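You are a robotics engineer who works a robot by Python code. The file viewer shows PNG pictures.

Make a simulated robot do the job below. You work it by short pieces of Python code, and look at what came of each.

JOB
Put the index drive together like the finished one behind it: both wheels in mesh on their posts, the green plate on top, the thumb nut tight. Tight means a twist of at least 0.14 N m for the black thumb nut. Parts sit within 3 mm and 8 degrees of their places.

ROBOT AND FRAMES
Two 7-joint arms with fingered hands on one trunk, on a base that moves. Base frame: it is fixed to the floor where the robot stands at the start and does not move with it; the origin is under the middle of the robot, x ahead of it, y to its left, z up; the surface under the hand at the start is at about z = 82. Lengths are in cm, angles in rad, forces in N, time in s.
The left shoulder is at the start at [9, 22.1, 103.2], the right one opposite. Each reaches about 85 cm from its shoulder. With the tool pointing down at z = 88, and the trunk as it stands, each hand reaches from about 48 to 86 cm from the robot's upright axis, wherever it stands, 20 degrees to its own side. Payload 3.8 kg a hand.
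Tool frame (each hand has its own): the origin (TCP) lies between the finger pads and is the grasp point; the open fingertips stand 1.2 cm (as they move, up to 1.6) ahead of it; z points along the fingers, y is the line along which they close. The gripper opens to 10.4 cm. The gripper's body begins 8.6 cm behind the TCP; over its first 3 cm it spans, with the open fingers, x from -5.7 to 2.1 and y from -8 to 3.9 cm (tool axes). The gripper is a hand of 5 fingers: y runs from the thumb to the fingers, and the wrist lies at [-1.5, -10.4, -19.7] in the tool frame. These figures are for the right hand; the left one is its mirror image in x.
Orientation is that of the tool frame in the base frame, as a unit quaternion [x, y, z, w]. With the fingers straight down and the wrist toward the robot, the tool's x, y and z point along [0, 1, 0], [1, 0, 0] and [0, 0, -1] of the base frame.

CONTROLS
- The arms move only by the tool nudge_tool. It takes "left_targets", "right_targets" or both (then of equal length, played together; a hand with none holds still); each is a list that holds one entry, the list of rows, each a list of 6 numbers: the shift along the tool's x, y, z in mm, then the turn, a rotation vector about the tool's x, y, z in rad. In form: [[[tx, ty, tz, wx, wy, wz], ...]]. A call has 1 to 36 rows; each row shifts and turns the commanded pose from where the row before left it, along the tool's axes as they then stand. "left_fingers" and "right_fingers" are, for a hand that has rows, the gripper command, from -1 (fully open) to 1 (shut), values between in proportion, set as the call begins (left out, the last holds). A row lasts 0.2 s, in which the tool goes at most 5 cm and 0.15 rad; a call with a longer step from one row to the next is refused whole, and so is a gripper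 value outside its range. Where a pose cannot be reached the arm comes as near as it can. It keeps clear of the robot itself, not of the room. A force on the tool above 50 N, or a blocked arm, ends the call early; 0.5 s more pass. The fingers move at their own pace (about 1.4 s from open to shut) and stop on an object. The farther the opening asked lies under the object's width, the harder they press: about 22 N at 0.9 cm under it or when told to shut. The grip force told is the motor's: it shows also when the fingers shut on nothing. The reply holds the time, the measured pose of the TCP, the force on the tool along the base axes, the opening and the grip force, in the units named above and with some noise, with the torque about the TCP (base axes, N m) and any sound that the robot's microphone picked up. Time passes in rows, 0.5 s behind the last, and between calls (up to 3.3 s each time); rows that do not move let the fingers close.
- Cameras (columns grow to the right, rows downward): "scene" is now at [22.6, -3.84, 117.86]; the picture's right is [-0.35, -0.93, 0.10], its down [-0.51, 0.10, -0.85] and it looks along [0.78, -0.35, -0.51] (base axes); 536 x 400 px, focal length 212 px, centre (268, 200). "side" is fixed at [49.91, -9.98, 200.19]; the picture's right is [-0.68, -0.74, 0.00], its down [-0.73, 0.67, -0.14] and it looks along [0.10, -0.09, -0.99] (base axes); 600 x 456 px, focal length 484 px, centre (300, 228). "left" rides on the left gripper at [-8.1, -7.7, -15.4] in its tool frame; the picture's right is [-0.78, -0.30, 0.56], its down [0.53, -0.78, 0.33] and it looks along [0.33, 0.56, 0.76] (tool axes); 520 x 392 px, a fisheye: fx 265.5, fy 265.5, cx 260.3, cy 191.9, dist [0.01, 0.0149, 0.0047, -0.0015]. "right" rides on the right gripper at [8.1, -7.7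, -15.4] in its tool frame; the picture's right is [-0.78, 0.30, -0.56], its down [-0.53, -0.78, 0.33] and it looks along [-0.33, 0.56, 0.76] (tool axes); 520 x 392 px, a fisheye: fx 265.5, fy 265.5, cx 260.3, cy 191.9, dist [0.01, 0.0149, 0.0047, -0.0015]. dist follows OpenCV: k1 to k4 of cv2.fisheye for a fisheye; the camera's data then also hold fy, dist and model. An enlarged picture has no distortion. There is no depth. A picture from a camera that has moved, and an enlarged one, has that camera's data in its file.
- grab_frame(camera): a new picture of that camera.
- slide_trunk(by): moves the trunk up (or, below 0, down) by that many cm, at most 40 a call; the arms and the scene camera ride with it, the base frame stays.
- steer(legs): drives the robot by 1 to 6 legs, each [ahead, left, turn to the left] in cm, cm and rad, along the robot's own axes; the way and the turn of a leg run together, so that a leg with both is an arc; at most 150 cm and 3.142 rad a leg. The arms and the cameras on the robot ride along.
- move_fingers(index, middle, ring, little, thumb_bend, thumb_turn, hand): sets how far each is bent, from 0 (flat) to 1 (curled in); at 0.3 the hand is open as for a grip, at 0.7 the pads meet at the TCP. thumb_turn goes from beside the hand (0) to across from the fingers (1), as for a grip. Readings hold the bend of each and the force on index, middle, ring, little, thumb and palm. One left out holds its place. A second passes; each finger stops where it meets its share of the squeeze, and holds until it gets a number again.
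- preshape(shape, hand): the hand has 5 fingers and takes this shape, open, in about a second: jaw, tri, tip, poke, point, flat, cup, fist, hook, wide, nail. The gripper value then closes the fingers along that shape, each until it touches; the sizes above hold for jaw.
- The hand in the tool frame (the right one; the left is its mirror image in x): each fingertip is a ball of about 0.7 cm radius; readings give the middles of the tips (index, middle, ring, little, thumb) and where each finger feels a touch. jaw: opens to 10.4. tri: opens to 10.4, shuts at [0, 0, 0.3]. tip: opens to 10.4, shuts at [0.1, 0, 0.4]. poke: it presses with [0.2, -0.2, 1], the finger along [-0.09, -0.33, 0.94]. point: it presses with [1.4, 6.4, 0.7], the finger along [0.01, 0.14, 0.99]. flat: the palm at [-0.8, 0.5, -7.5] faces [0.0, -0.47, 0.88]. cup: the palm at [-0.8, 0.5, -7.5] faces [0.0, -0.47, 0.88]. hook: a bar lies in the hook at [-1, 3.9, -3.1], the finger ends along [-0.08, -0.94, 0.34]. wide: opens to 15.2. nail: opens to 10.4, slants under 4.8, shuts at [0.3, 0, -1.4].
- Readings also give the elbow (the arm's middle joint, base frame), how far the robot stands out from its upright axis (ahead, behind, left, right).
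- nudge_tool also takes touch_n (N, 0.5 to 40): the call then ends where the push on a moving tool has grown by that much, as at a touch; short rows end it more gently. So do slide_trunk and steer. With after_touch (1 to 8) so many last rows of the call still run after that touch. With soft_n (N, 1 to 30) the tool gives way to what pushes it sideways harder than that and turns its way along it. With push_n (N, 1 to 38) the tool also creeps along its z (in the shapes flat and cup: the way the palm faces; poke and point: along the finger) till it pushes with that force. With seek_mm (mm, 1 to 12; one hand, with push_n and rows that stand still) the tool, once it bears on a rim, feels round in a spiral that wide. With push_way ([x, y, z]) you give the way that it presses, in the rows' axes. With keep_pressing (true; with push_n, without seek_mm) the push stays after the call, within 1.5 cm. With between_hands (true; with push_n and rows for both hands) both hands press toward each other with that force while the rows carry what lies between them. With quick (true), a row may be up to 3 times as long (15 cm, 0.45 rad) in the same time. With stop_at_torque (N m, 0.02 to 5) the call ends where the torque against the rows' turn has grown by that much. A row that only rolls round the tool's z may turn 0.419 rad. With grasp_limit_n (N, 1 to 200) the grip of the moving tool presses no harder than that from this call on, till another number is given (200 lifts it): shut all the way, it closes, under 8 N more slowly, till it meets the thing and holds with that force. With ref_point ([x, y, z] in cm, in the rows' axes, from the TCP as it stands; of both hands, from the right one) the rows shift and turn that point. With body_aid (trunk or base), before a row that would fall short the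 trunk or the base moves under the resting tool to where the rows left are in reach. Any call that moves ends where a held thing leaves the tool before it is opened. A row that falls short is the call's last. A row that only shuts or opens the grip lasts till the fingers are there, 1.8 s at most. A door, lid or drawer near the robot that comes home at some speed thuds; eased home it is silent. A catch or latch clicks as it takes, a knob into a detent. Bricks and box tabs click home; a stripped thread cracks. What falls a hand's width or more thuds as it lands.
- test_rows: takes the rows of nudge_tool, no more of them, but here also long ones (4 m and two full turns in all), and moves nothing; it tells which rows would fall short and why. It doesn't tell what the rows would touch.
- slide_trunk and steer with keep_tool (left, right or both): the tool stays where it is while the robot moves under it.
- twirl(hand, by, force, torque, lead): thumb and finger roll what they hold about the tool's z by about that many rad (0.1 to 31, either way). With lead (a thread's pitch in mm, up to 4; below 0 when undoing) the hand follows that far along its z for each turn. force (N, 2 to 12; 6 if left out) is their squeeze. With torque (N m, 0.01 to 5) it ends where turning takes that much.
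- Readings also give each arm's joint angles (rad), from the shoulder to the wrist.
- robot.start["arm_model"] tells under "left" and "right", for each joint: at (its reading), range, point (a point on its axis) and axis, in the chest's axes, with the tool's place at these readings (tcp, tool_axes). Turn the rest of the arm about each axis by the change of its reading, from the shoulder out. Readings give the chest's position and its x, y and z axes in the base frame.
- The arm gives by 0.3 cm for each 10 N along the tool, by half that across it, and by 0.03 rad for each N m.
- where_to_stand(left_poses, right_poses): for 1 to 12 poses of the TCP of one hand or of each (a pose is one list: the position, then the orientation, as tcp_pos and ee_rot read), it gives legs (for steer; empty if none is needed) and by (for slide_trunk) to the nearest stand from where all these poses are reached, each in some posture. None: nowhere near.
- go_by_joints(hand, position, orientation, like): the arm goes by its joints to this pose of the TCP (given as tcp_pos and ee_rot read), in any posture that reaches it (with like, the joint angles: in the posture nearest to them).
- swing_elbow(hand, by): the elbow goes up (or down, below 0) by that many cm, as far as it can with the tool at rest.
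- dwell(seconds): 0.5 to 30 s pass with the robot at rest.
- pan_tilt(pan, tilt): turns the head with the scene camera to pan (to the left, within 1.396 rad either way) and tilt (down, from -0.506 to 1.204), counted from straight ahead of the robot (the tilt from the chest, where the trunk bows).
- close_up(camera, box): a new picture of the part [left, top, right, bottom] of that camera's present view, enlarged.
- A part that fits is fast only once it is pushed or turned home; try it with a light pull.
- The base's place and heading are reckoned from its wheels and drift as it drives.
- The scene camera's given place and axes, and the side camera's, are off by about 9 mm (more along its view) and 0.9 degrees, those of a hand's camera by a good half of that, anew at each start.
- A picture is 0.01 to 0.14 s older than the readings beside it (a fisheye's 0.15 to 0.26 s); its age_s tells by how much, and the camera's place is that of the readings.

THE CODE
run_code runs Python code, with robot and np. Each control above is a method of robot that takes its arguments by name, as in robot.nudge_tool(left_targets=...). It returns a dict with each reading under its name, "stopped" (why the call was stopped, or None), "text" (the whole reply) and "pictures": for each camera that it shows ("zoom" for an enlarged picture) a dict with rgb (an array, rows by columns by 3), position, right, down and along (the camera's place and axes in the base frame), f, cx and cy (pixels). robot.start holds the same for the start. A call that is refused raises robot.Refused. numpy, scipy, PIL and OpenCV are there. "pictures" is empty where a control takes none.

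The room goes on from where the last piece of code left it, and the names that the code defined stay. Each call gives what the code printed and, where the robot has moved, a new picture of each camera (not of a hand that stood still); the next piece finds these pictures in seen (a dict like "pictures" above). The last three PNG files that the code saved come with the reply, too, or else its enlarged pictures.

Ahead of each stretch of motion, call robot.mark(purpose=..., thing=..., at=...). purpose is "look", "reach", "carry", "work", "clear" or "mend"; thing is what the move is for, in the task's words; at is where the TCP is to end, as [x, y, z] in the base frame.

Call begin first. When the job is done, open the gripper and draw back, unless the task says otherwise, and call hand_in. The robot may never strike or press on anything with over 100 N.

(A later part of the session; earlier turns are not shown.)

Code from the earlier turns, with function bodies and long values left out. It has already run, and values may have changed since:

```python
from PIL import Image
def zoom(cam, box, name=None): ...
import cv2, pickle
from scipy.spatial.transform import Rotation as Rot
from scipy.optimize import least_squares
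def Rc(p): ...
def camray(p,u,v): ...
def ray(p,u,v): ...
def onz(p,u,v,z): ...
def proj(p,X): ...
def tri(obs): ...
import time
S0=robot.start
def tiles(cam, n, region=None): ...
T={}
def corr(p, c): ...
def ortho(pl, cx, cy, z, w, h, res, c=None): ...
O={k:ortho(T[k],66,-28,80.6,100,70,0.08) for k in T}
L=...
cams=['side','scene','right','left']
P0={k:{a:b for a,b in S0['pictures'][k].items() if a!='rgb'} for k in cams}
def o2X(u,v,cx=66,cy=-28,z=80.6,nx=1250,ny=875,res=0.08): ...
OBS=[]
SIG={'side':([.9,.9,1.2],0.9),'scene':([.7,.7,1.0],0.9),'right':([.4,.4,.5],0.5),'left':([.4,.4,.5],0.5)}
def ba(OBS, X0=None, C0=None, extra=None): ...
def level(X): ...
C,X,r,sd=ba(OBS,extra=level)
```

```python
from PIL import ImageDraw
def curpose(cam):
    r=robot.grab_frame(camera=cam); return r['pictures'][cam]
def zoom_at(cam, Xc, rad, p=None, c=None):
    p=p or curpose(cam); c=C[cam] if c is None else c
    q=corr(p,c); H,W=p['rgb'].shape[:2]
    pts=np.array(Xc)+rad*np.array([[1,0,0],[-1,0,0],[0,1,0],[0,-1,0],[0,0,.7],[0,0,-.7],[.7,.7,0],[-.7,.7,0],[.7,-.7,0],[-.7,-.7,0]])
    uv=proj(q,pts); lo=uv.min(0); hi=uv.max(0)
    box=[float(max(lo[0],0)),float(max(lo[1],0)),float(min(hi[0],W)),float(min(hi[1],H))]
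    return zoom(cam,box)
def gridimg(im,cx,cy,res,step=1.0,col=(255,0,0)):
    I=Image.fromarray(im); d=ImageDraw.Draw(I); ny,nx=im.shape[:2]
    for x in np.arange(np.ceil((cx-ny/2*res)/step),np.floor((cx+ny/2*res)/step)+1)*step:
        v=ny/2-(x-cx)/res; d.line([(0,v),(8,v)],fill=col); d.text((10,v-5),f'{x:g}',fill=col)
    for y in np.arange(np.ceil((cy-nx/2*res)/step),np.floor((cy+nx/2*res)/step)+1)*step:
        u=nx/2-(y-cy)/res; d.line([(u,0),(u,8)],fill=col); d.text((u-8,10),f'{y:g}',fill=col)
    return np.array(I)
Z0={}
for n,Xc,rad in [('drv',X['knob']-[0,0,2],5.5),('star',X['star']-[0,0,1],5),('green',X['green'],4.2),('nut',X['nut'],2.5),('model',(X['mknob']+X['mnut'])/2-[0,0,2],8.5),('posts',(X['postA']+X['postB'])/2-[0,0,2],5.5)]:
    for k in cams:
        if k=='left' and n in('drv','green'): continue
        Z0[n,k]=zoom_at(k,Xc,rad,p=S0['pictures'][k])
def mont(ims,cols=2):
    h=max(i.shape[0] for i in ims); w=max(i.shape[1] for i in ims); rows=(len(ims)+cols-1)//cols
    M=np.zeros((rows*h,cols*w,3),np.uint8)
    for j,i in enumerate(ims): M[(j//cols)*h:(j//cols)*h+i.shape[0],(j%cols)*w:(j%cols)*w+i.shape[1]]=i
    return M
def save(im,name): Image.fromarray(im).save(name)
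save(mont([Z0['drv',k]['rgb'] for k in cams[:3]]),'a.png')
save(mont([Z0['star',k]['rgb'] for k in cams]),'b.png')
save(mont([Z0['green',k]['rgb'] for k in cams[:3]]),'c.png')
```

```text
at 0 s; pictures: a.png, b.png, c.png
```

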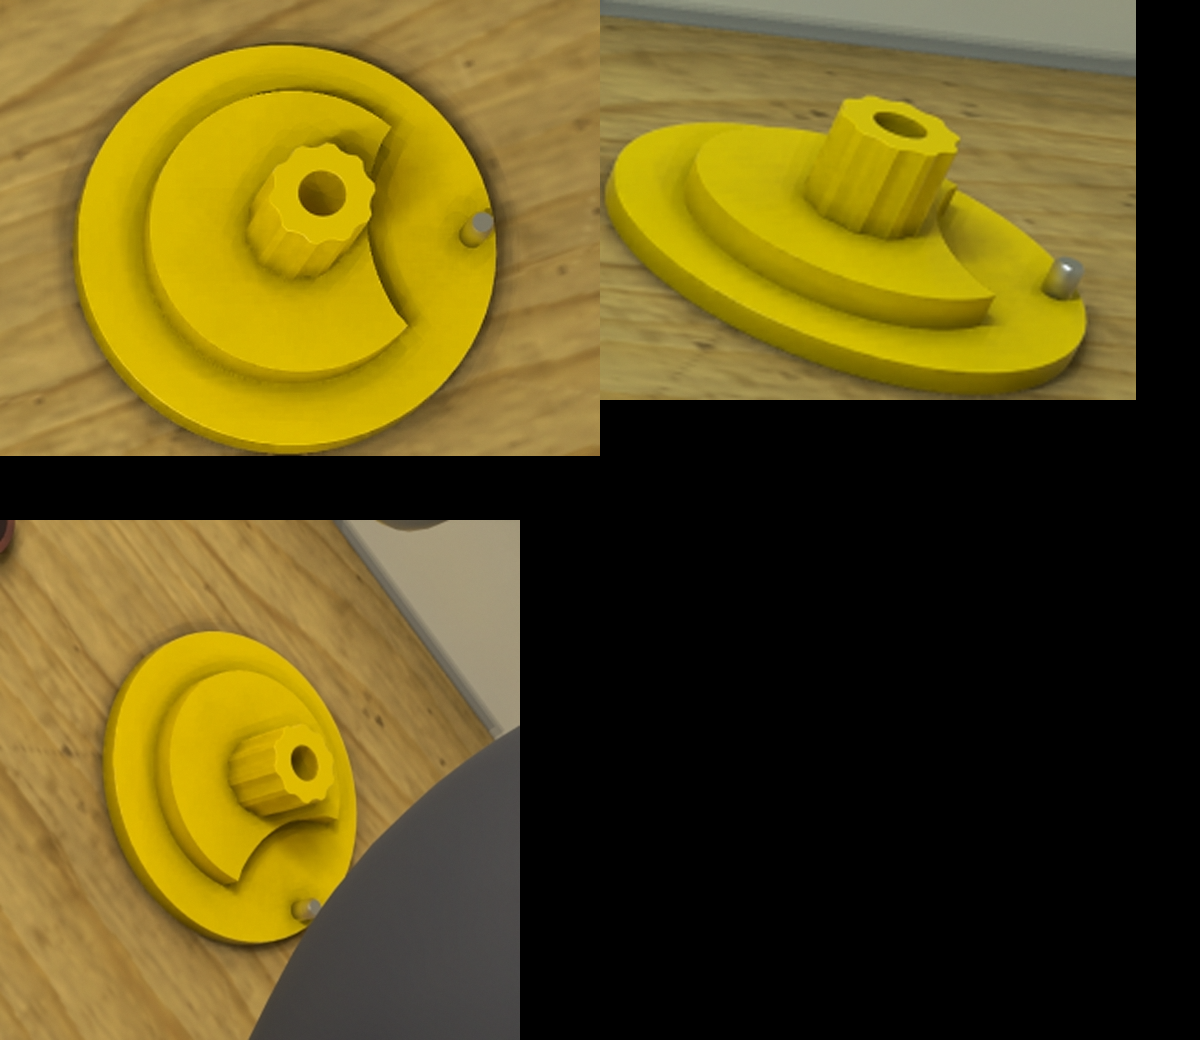

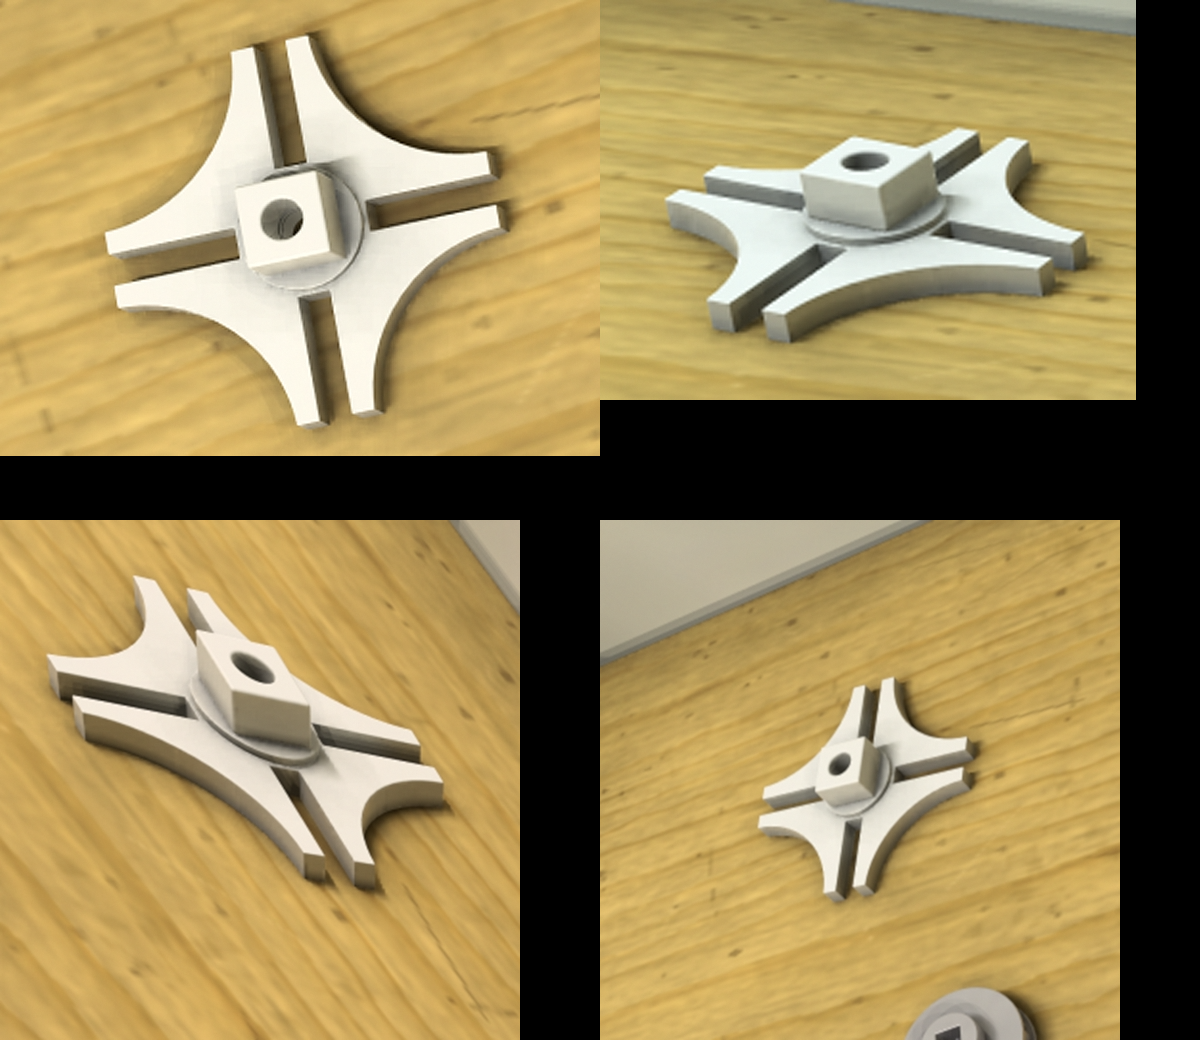

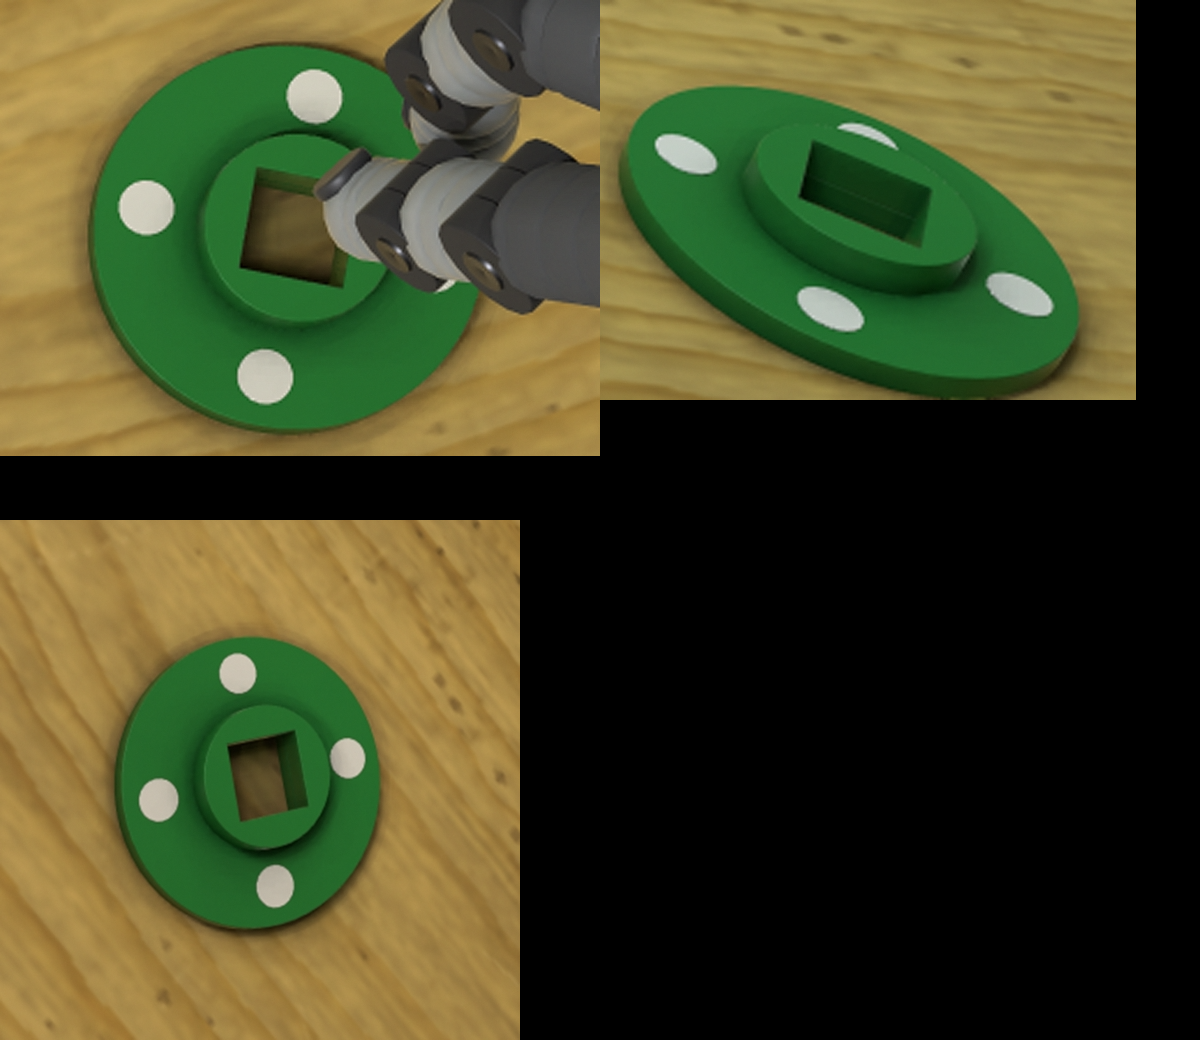

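```python
save(mont([Z0['nut',k]['rgb'] for k in cams]),'a.png')
save(mont([Z0['posts',k]['rgb'] for k in cams]),'b.png')
save(mont([Z0['model',k]['rgb'] for k in cams]),'c.png')
```

```text
at 0 s; pictures: a.png, b.png, c.png
```

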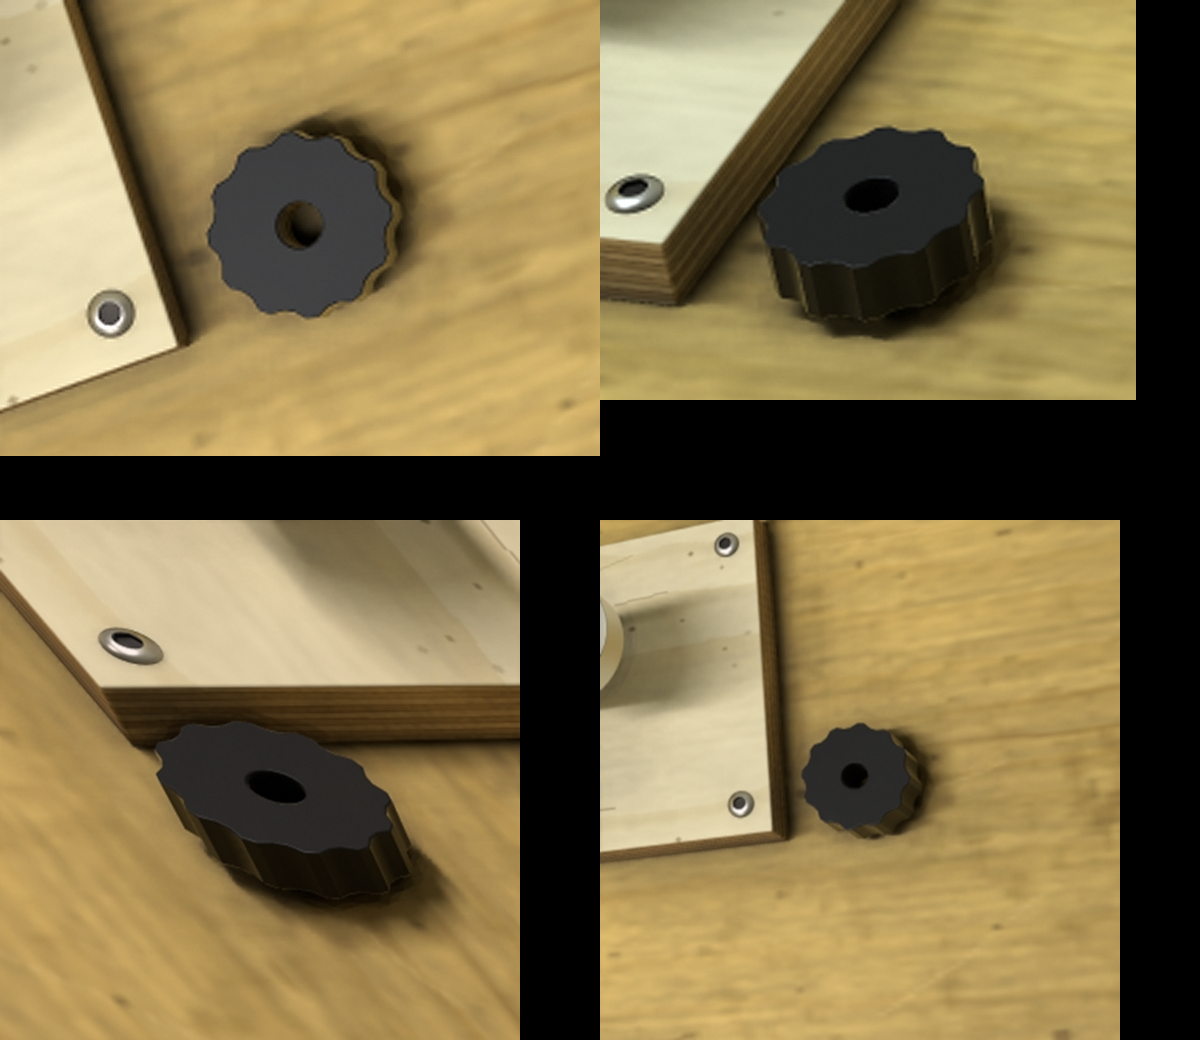

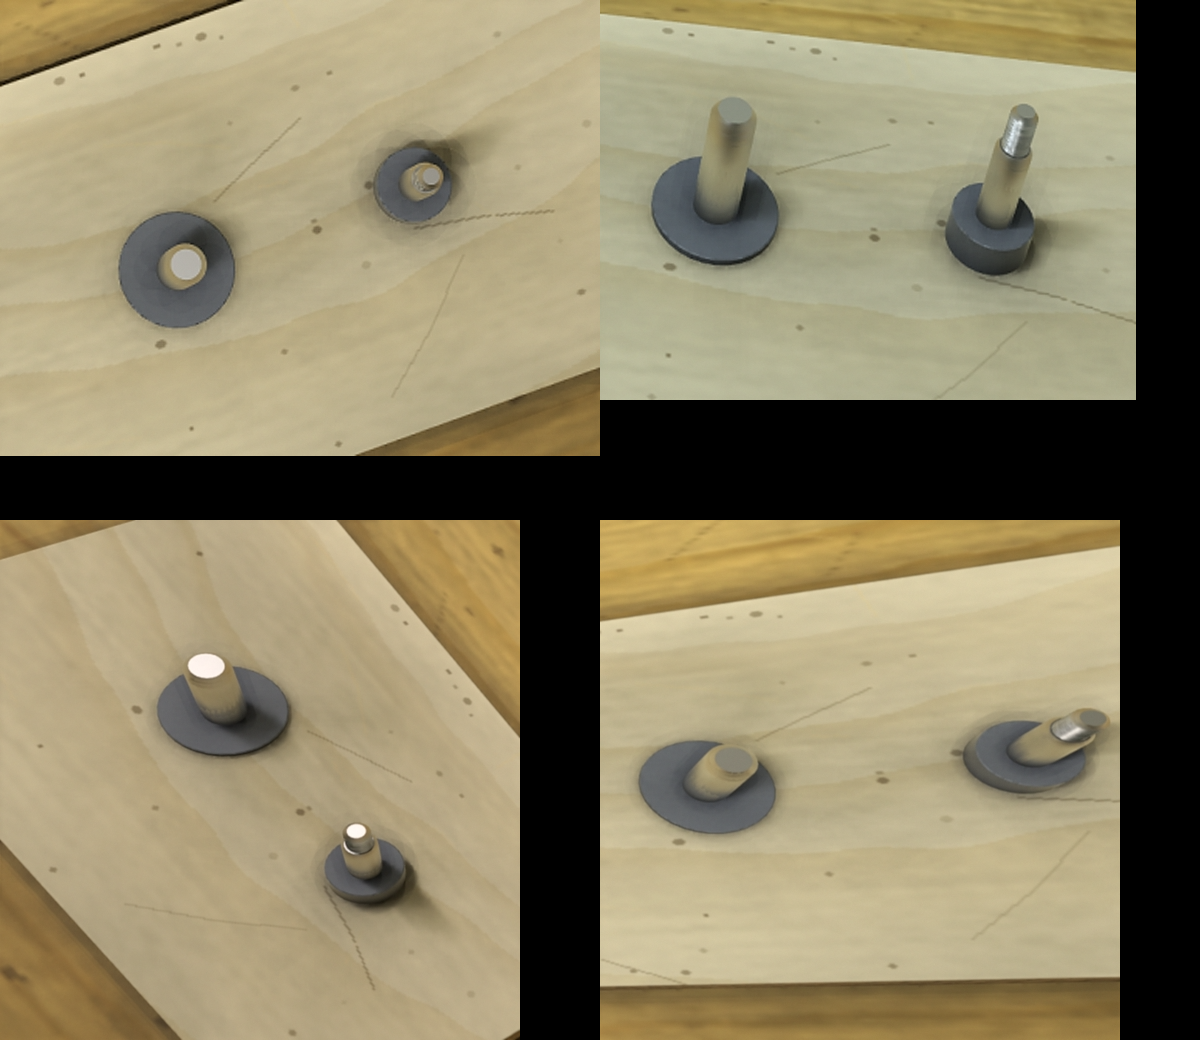

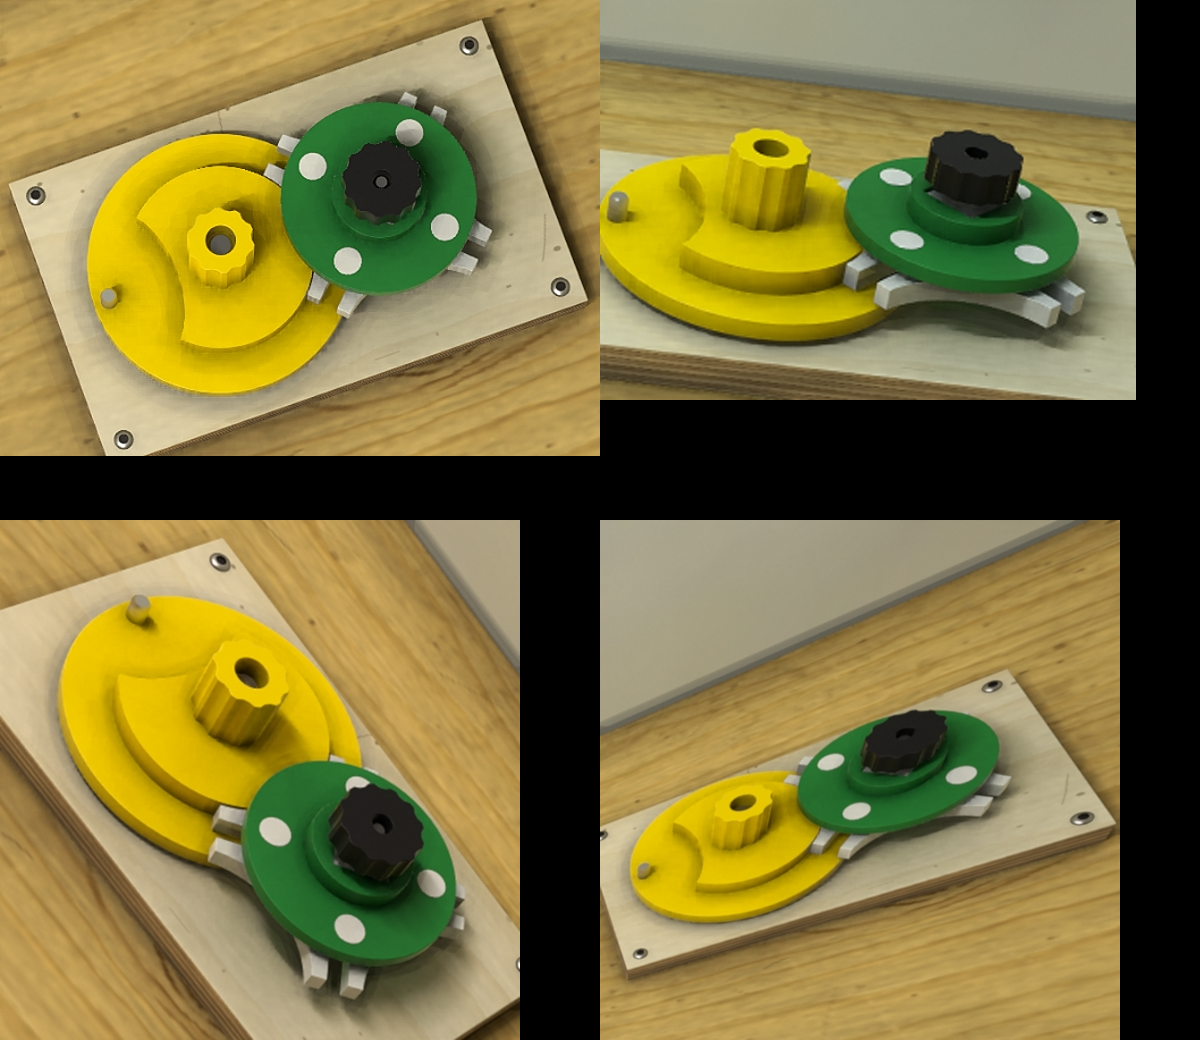

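```python
OFF={'side':(0,0),'scene':(600,0),'right':(0,520),'left':(600,520)}
def Q(n,k): return corr(Z0[n,k],C[k])
def mt(n,**kw):
    Xp,e=tri([(Q(n,k),u-OFF[k][0],v-OFF[k][1]) for k,(u,v) in kw.items()]); return Xp,np.round(max(e),3)
def mz(n,k,u,v,z): return onz(Q(n,k),u-OFF[k][0],v-OFF[k][1],z)
F={}
def rec(name,n,**kw):
    Xp,e=mt(n,**kw); F[name]=Xp; print(name,Xp,e)
rec('knob','drv',side=(322,193),scene=(900,125),right=(304,762))
rec('pin','drv',side=(483,222),scene=(1071,263),right=(314,907))
rec('horn1','drv',side=(408,325),scene=(995,296),right=(238,881))
rec('horn2','drv',side=(391,126),scene=(956,187),right=(338,818))
rec('starhole','star',side=(281,219),scene=(864,161),right=(252,668),left=(840,764))
rec('sq1','star',side=(236,185),scene=(855,137),right=(196,630),left=(829,740))
rec('sq2','star',side=(316,172),scene=(925,149),right=(276,645),left=(858,737))
rec('sq3','star',side=(329,255),scene=(877,185),right=(308,703),left=(862,780))
rec('sq4','star',side=(249,268),scene=(801,175),right=(232,690),left=(822,790))
rec('tipA1','star',side=(106,232),scene=(707,174),left=(764,789))
rec('tipC1','star',side=(382,410),scene=(780,317),right=(321,859))
rec('tipB','star',side=(499,228),scene=(1038,267),left=(968,779))
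rec('nut','nut',side=(300,225),scene=(871,195),right=(276,787),left=(854,776))
rec('postA','posts',side=(186,264),scene=(734,110),right=(206,666),left=(733,760))
rec('postB','posts',side=(430,176),scene=(1024,111),right=(356,831),left=(1092,719))
rec('washA','posts',side=(176.5,269.5),scene=(715,209),right=(223,710),left=(707,786))
rec('washB','posts',side=(413,185),scene=(992,216),right=(365,866),left=(1031,751))
rec('shB','posts',side=(426,179),scene=(1016,148),right=(358,842),left=(1072,729))
rec('spot','posts',side=(317,230),scene=(874,238),right=(300,812),left=(882,780))
rec('mknob','model',side=(220,240),scene=(770,148),right=(251,673),left=(743,803))
rec('mnut','model',side=(381,181),scene=(976,153),right=(381,824),left=(905,734))
rec('mpin','model',side=(108,296),scene=(618,197),right=(139,604),left=(645,868))
rec('md1','model',side=(312,166),scene=(895,177),right=(275,831),left=(831,762))
rec('md2','model',side=(348,260),scene=(906,240),right=(349,929),left=(857,811))
rec('md3','model',side=(444,227),scene=(1031,254),right=(431,884),left=(961,775))
rec('g1','green',side=(146,207),scene=(686,154),right=(237,673))
rec('g2','green',side=(265,376),scene=(830,308),right=(159,800))
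rec('gs1','green',side=(257,167),scene=(811,141),right=(296,730))
rec('gs2','green',side=(239,268),scene=(799,198),right=(227,745))
rec('gs3','green',side=(343,288),scene=(922,247),right=(240,821))
```

```text
knob [ 62.137 -65.573  85.617] 0.056
pin [ 59.394 -68.868  83.412] 0.074
horn1 [ 58.796 -65.92   83.387] 0.041
horn2 [ 62.483 -68.952  83.369] 0.056
starhole [91.806  6.155 83.86 ] 0.05
sq1 [92.205  6.455 84.279] 1.222
sq2 [91.626  5.063 84.609] 0.542
sq3 [91.198  5.641 83.636] 1.12
sq4 [91.951  7.239 83.137] 0.555
tipA1 [94.705  9.427 82.373] 0.139
tipC1 [89.94   6.653 80.809] 2.823
tipB [88.961  2.907 82.579] 0.17
nut [61.913  3.071 83.307] 0.041
postA [ 47.48  -19.456  86.324] 0.025
postB [ 45.15  -25.014  87.225] 0.015
washA [ 47.458 -19.463  83.264] 0.038
washB [ 45.151 -25.028  83.975] 0.067
shB [ 45.131 -25.03   86.191] 0.056
spot [ 45.892 -22.64   83.119] 0.026
mknob [ 72.209 -32.     86.937] 0.024
mnut [ 69.836 -37.537  87.6  ] 0.04
mpin [ 73.816 -28.058  84.641] 0.06
md1 [ 71.418 -36.009  85.438] 2.177
md2 [ 69.718 -36.793  83.56 ] 2.083
md3 [ 68.04  -38.947  85.816] 2.094
g1 [ 51.128 -50.934  82.509] 0.041
g2 [ 47.473 -50.37   82.522] 0.031
gs1 [ 50.336 -52.711  83.134] 0.03
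gs2 [ 49.205 -51.175  83.18 ] 0.034
gs3 [ 47.695 -52.249  83.249] 0.054
at 0 s; pictures: none, as the robot has not moved
```

```python
def og(p,c,cx,cy,z,w,res,step=1.0): return gridimg(ortho([p],cx,cy,z,w,w,res,c),cx,cy,res,step)
a=og(Z0['star','side'],C['side'],91.8,6.15,82.62,10,1/60)
b=og(Z0['star','left'],C['left'],91.8,6.15,82.62,10,1/60)
c_=og(Z0['star','side'],C['side'],91.8,6.15,83.86,10,1/60)
d=og(Z0['green','right'],C['right'],49.0,-52.5,82.52,10,1/60)
save(mont([a,b,c_,d]),'a.png')
a=og(Z0['drv','side'],C['side'],62.14,-65.57,83.38,10,1/60)
b=og(Z0['drv','side'],C['side'],62.14,-65.57,85.62,10,1/60)
c_=og(Z0['model','side'],C['side'],69.84,-37.54,84.55,10,1/60)
d=og(Z0['model','side'],C['side'],72.21,-32,84.62,10,1/60)
save(mont([a,b,c_,d]),'b.png')
zz=zoom_at('scene',X['mnut']-[0,0,1.5],3.0,p=S0['pictures']['scene']); zz2=zoom_at('left',X['mnut']-[0,0,1.5],3.0,p=S0['pictures']['left'])
save(cv2.resize(mont([np.uint8(255*(zz['rgb']/255)**0.6),np.uint8(255*(zz2['rgb']/255)**0.6)]),None,fx=1.3,fy=1.3),'c.png')
```

```text
at 0 s; pictures: a.png, b.png, c.png
```

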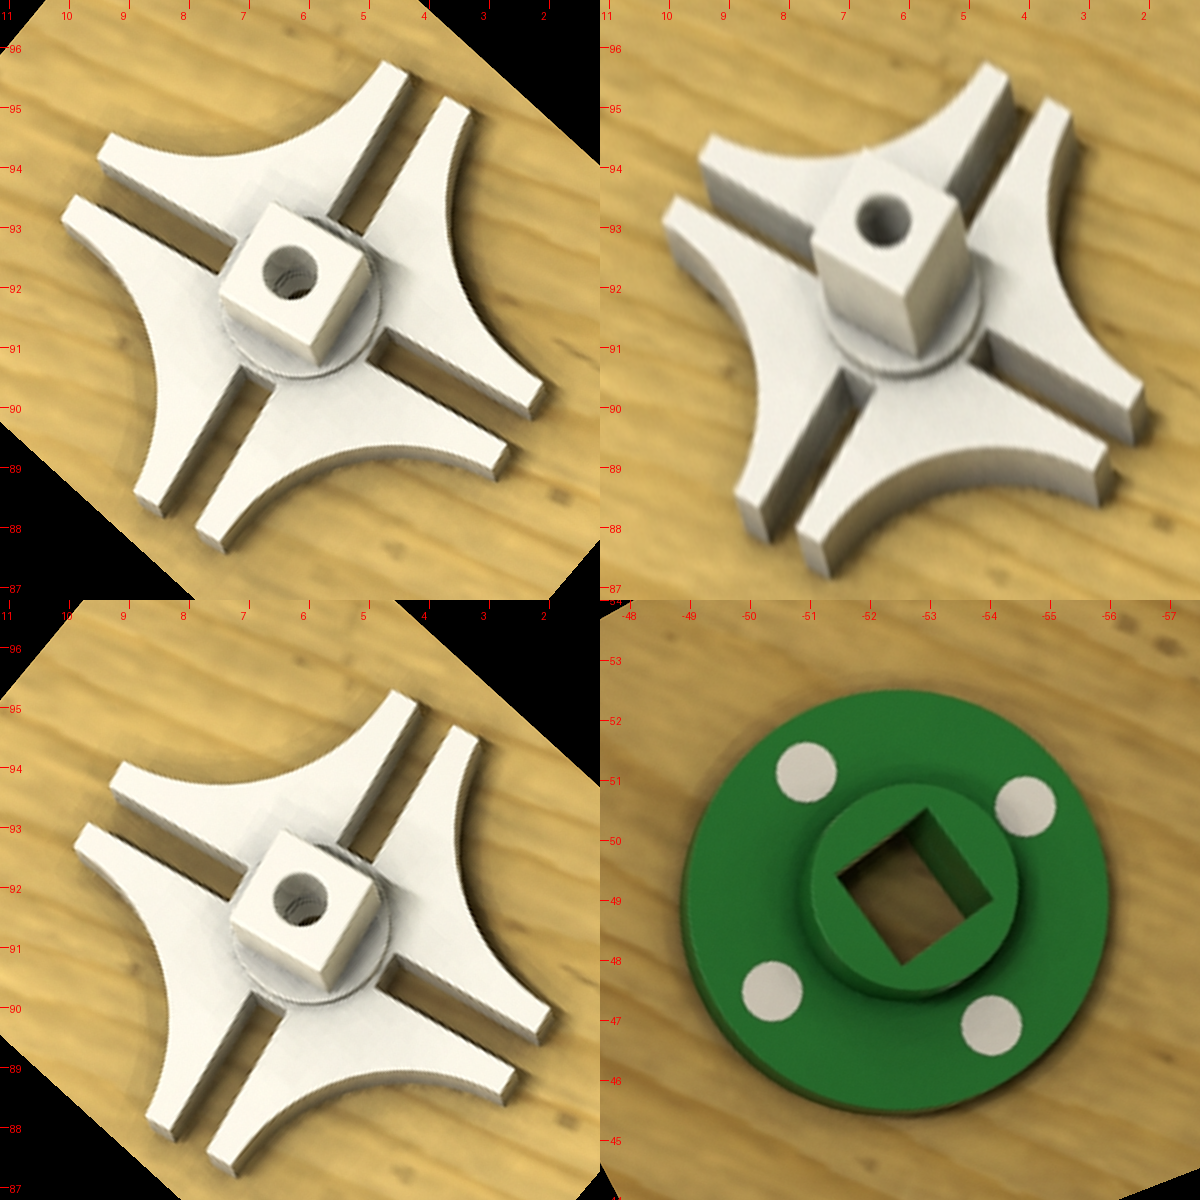

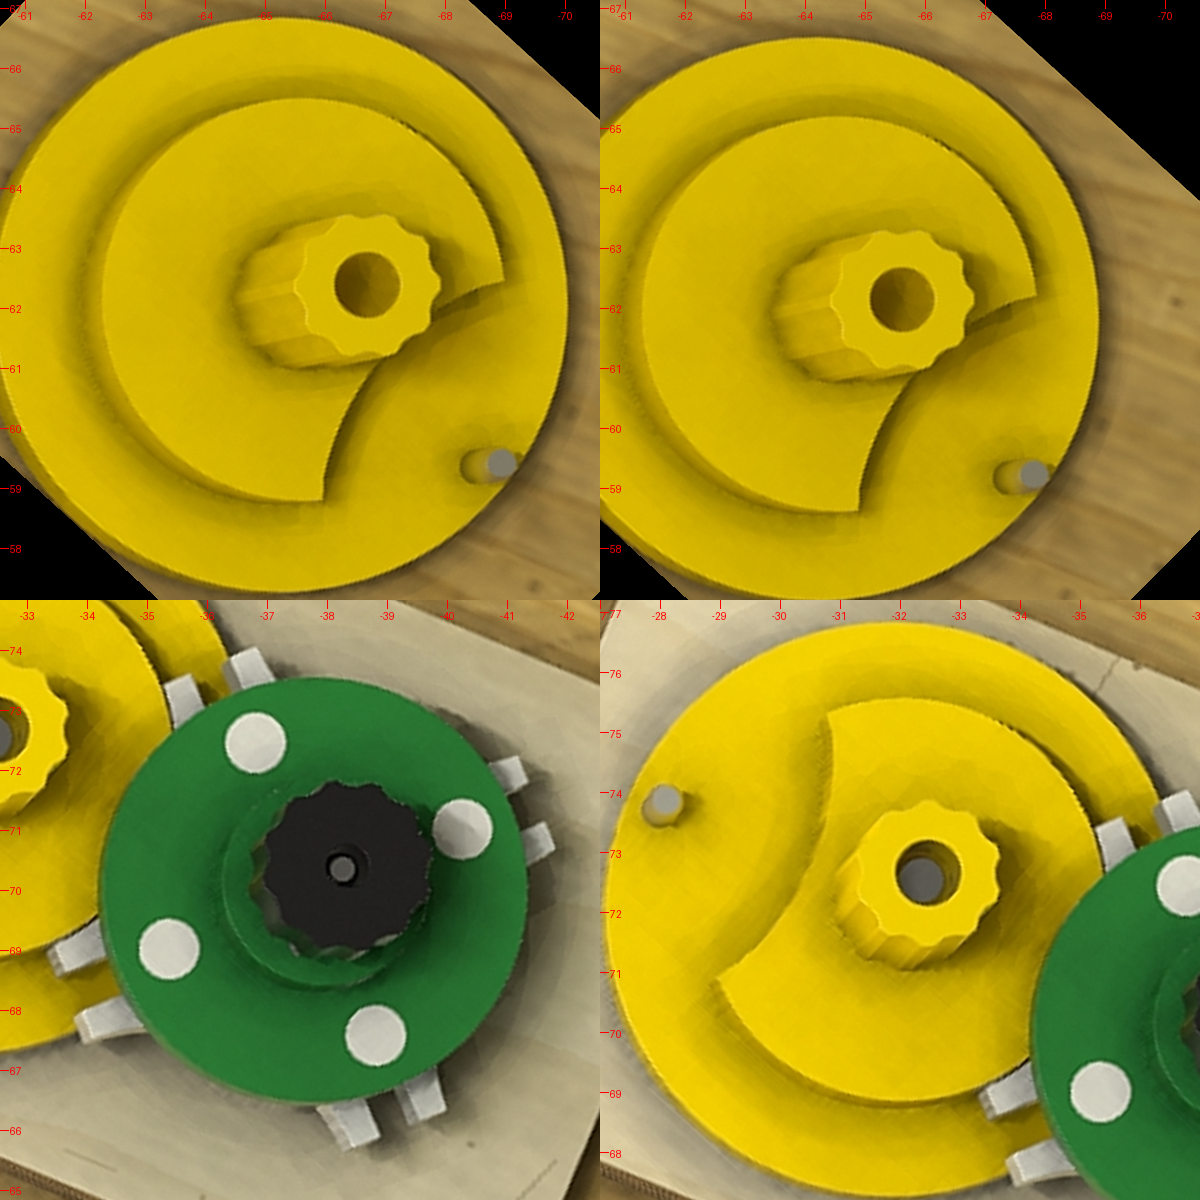

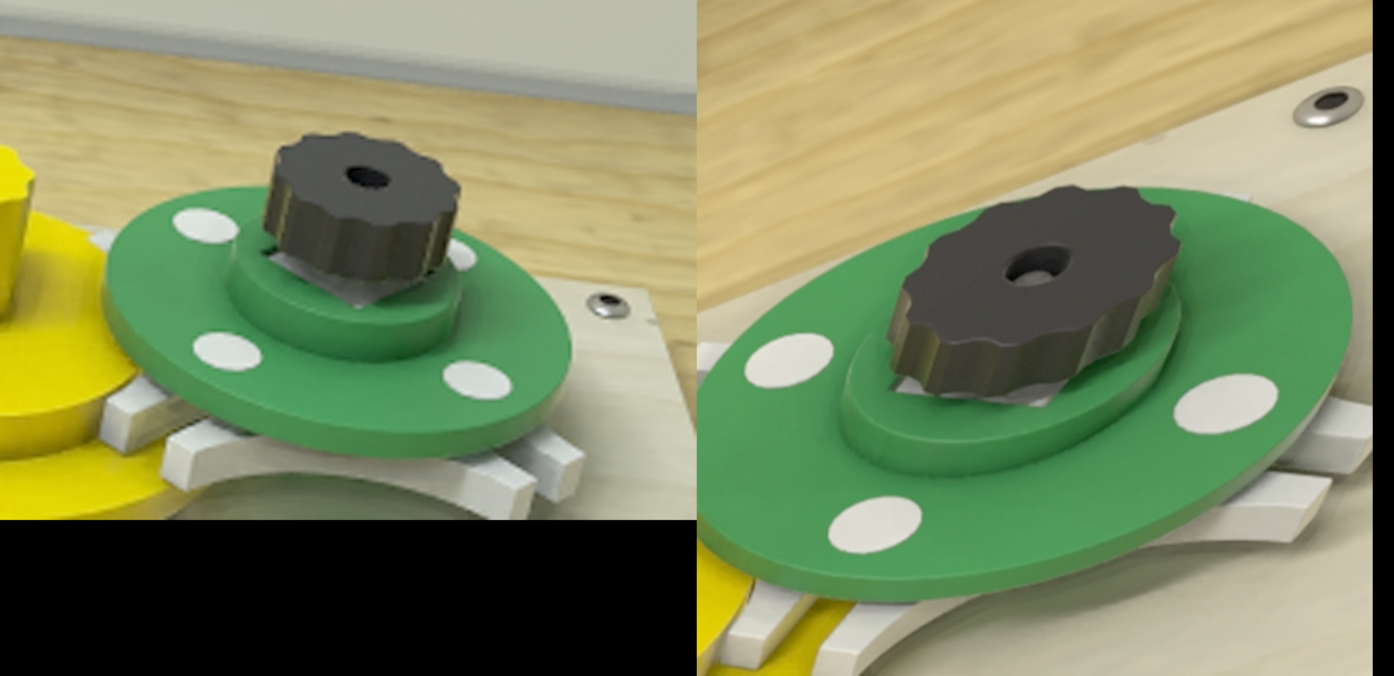

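```python
def Rdown(psi):
    c,s=np.cos(np.radians(psi)),np.sin(np.radians(psi))
    return np.array([[-s,c,0],[c,s,0],[0,0,-1.]]).T
def pose(p,psi): return [float(x) for x in p]+[float(x) for x in Rot.from_matrix(Rdown(psi)).as_quat()]
print(pose([0,0,0],0))
def wts(**k):
    r=robot.where_to_stand(**k); return r['text']
PA=np.array([47.47,-19.46]);PB=np.array([45.14,-25.02])
for psi in (-90,-70,-45,-20,0,30): print('drv',psi,wts(right_poses=[pose([62.1,-65.6,85],psi)]))
for psi in (-120,-90,-60,0,60,90,110,127,150): print('A',psi,wts(right_poses=[pose([*PA,86.3],psi),pose([*PA,91],psi)]))
for psi in (-30.5,59.5): print('star',psi,wts(left_poses=[pose([91.8,6.15,83.8],psi)]))
for psi in (-67.7,22.3): print('B',psi,wts(left_poses=[pose([*PB,85.7],psi),pose([*PB,90],psi)]))
```

```text
[0.0, 0.0, 0.0, 0.7071067811865475, 0.7071067811865475, 0.0, 0.0]
drv -90 legs: [[15.0, 0.0, 0.0]]
by: 0.0
drv -70 legs: [[7.5, -7.5, 0.0]]
by: 0.0
drv -45 legs: [[7.5, -7.5, 0.0]]
by: 0.0
drv -20 legs: [[7.5, -7.5, 0.0]]
by: 0.0
drv 0 legs: [[15.0, -7.5, 0.0]]
by: 0.0
drv 30 legs: [[15.0, -15.0, 0.0]]
by: 0.0
A -120 legs: []
by: 0.0
A -90 legs: []
by: 0.0
A -60 legs: []
by: 0.0
A 0 legs: []
by: 0.0
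A 60 legs: []
by: 0.0
A 90 legs: []
by: 0.0
A 110 legs: []
by: 0.0
A 127 legs: []
by: 0.0
A 150 legs: []
by: 0.0
star -30.5 legs: [[30.0, 0.0, 0.0]]
by: 0.0
star 59.5 legs: [[22.5, -7.5, 0.0], [0.0, 0.0, -0.262]]
by: 0.0
B -67.7 legs: []
by: 0.0
B 22.3 legs: [[0.0, -7.5, 0.0]]
by: 0.0
at 0 s; pictures: scene, side
```

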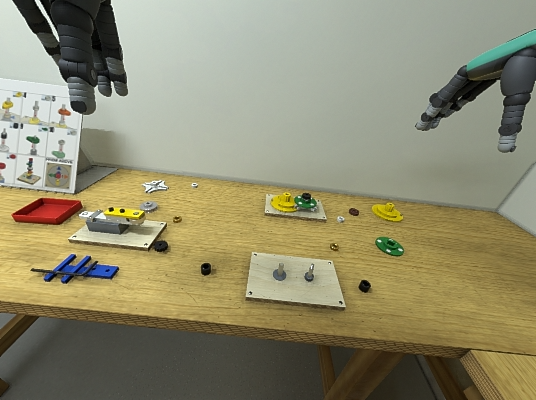

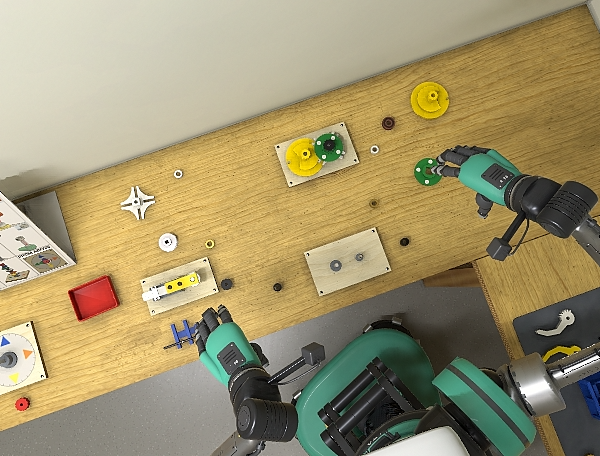

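```python
ps=S0['pictures']['side']
a=gridimg(ortho([ps],45,-20,82.1,190,150,0.2,C['side']),45,-20,0.2,10)
b=gridimg(ortho([ps],30,-10,20,190,150,0.2,C['side']),30,-10,0.2,10)
save(a,'a.png');save(b,'b.png')
zz=zoom('scene',[240,290,536,400],'c.png')
ST=S0
def cur(h): return np.array(ST[h+'_tcp_pos'],float), Rot.from_quat(ST[h+'_ee_rot']).as_matrix()
def rows_between(p0,R0,poses):
    rows=[];p,R=p0,R0
    for p1,R1 in poses:
        rows.append([float(x) for x in np.r_[R.T@(np.array(p1)-p)*10,Rot.from_matrix(R.T@R1).as_rotvec()]]);p,R=np.array(p1,float),R1
    return rows
print(robot.test_rows(right_targets=[rows_between(*cur('right'),[([62.1,-65.6,92],Rdown(-40)),([62.1,-65.6,85],Rdown(-40))])])['text'])
print(robot.test_rows(left_targets=[rows_between(*cur('left'),[([91.8,6.15,92],Rdown(-30)),([91.8,6.15,83.8],Rdown(-30))])])['text'])
```

```text
every row is in reach
right fingertips at the last pose, as now bent (base frame): [[66.9, -68.9, 84.7], [65.9, -70.3, 84.6], [64.8, -71.6, 85.0], [63.7, -72.6, 86.9], [57.6, -61.9, 84.9]]
left hand would fall short: row 1, 2 (row 1: the arm is stretched; short by 16.3 cm and 0.175 rad; no clear posture reaches the last pose from here; it does with the base 20.0 cm ahead and 0.0 to the left; with body_aid the robot looks for a place from which the rows are in reach)
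left fingertips at the last pose, as now bent (base frame): [[96.4, 2.8, 83.7], [97.4, 4.3, 83.6], [98.3, 5.7, 84.0], [98.8, 7.1, 85.9], [86.6, 9.2, 83.8]]
at 0 s; pictures: scene, side, a.png, b.png, c.png
```

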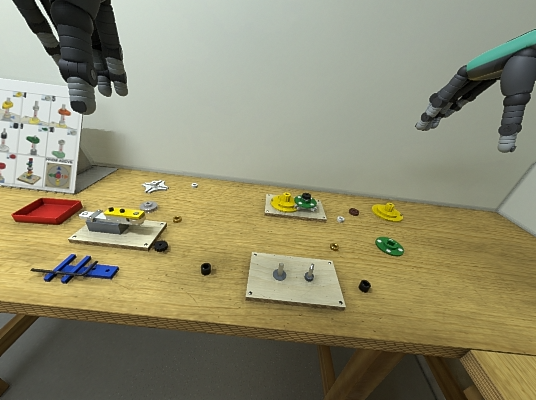

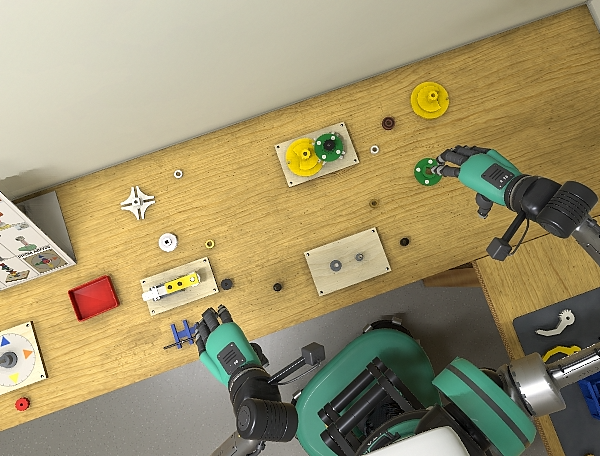

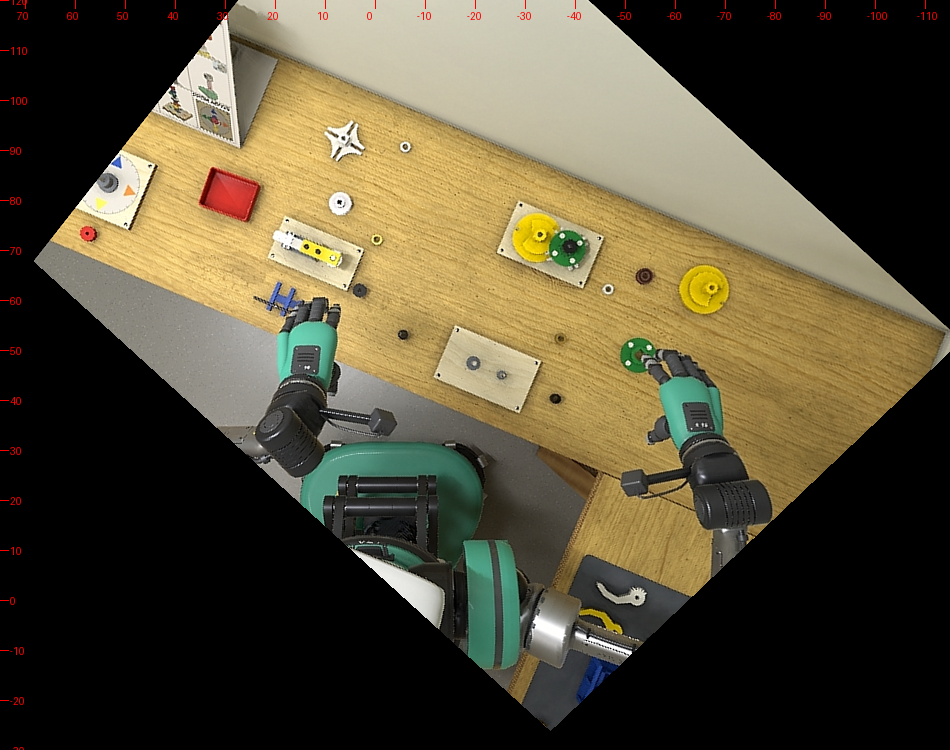

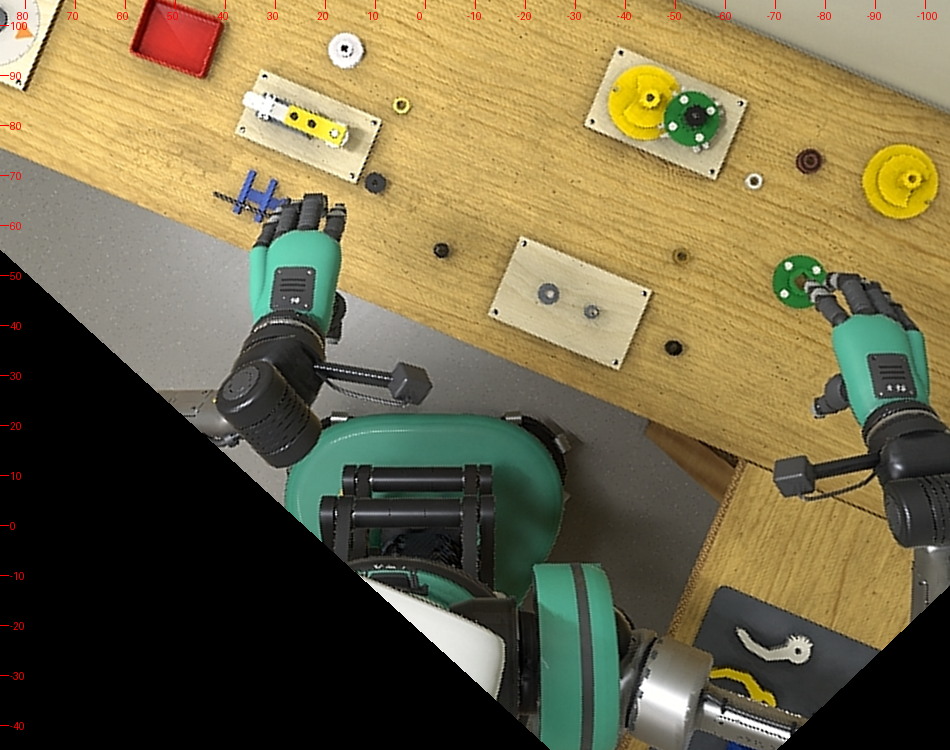

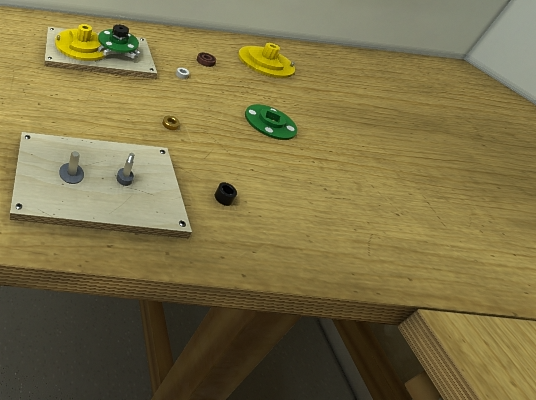

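```python
def Rz(a):
    c,s=np.cos(np.radians(a)),np.sin(np.radians(a)); return np.array([[c,-s,0],[s,c,0],[0,0,1.]])
TA=-22.7
def stand(d,l,th):  # bench coordinates: depth, lateral, heading from the bench normal
    return Rz(TA)@np.array([d,l,0.]), TA+th
def seqtest(h,st,seq):
    o,th=st
    poses=[(Rz(-th)@(np.array(p,float)-o),Rdown(psi-th)) for p,psi in seq]
    rows=rows_between(*cur(h),poses)
    t=robot.test_rows(**{h+'_targets':[rows]})['text']
    return t.split('\n')[0][:260]
DRV=[62.14,-65.57];STAR=[91.8,6.15];GRN=[49.0,-52.5];NUT=[61.9,3.07]
t=time.time()
for d in (6,9,12):
  for l,th in ((0,0),(4,0)):
    st=stand(d,l,th)
    print(d,l,th,st)
    print('  L',seqtest('left',st,[([*STAR,92],-30.5),([*STAR,83.8],-30.5),([*STAR,92],-30.5),([*PB,92],-67.7),([*PB,85.7],-67.7)]))
    print('  R',seqtest('right',st,[([*DRV,92],-40),([*DRV,85],-40),([*DRV,92],-40),([*PA,92],40),([*PA,86.3],40)]))
print(time.time()-t)
```

```text
6 0 0 (array([ 5.535, -2.315,  0.   ]), -22.7)
  L every row is in reach
  R every row is in reach
6 4 0 (array([7.079, 1.375, 0.   ]), -22.7)
  L every row is in reach
  R every row is in reach
9 0 0 (array([ 8.303, -3.473,  0.   ]), -22.7)
  L every row is in reach
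  R every row is in reach
9 4 0 (array([9.846, 0.217, 0.   ]), -22.7)
  L every row is in reach
  R every row is in reach
12 0 0 (array([11.07 , -4.631,  0.   ]), -22.7)
  L every row is in reach
  R every row is in reach
12 4 0 (array([12.614, -0.941,  0.   ]), -22.7)
  L every row is in reach
  R every row is in reach
2.5345804691314697
at 0 s; pictures: scene, side
```

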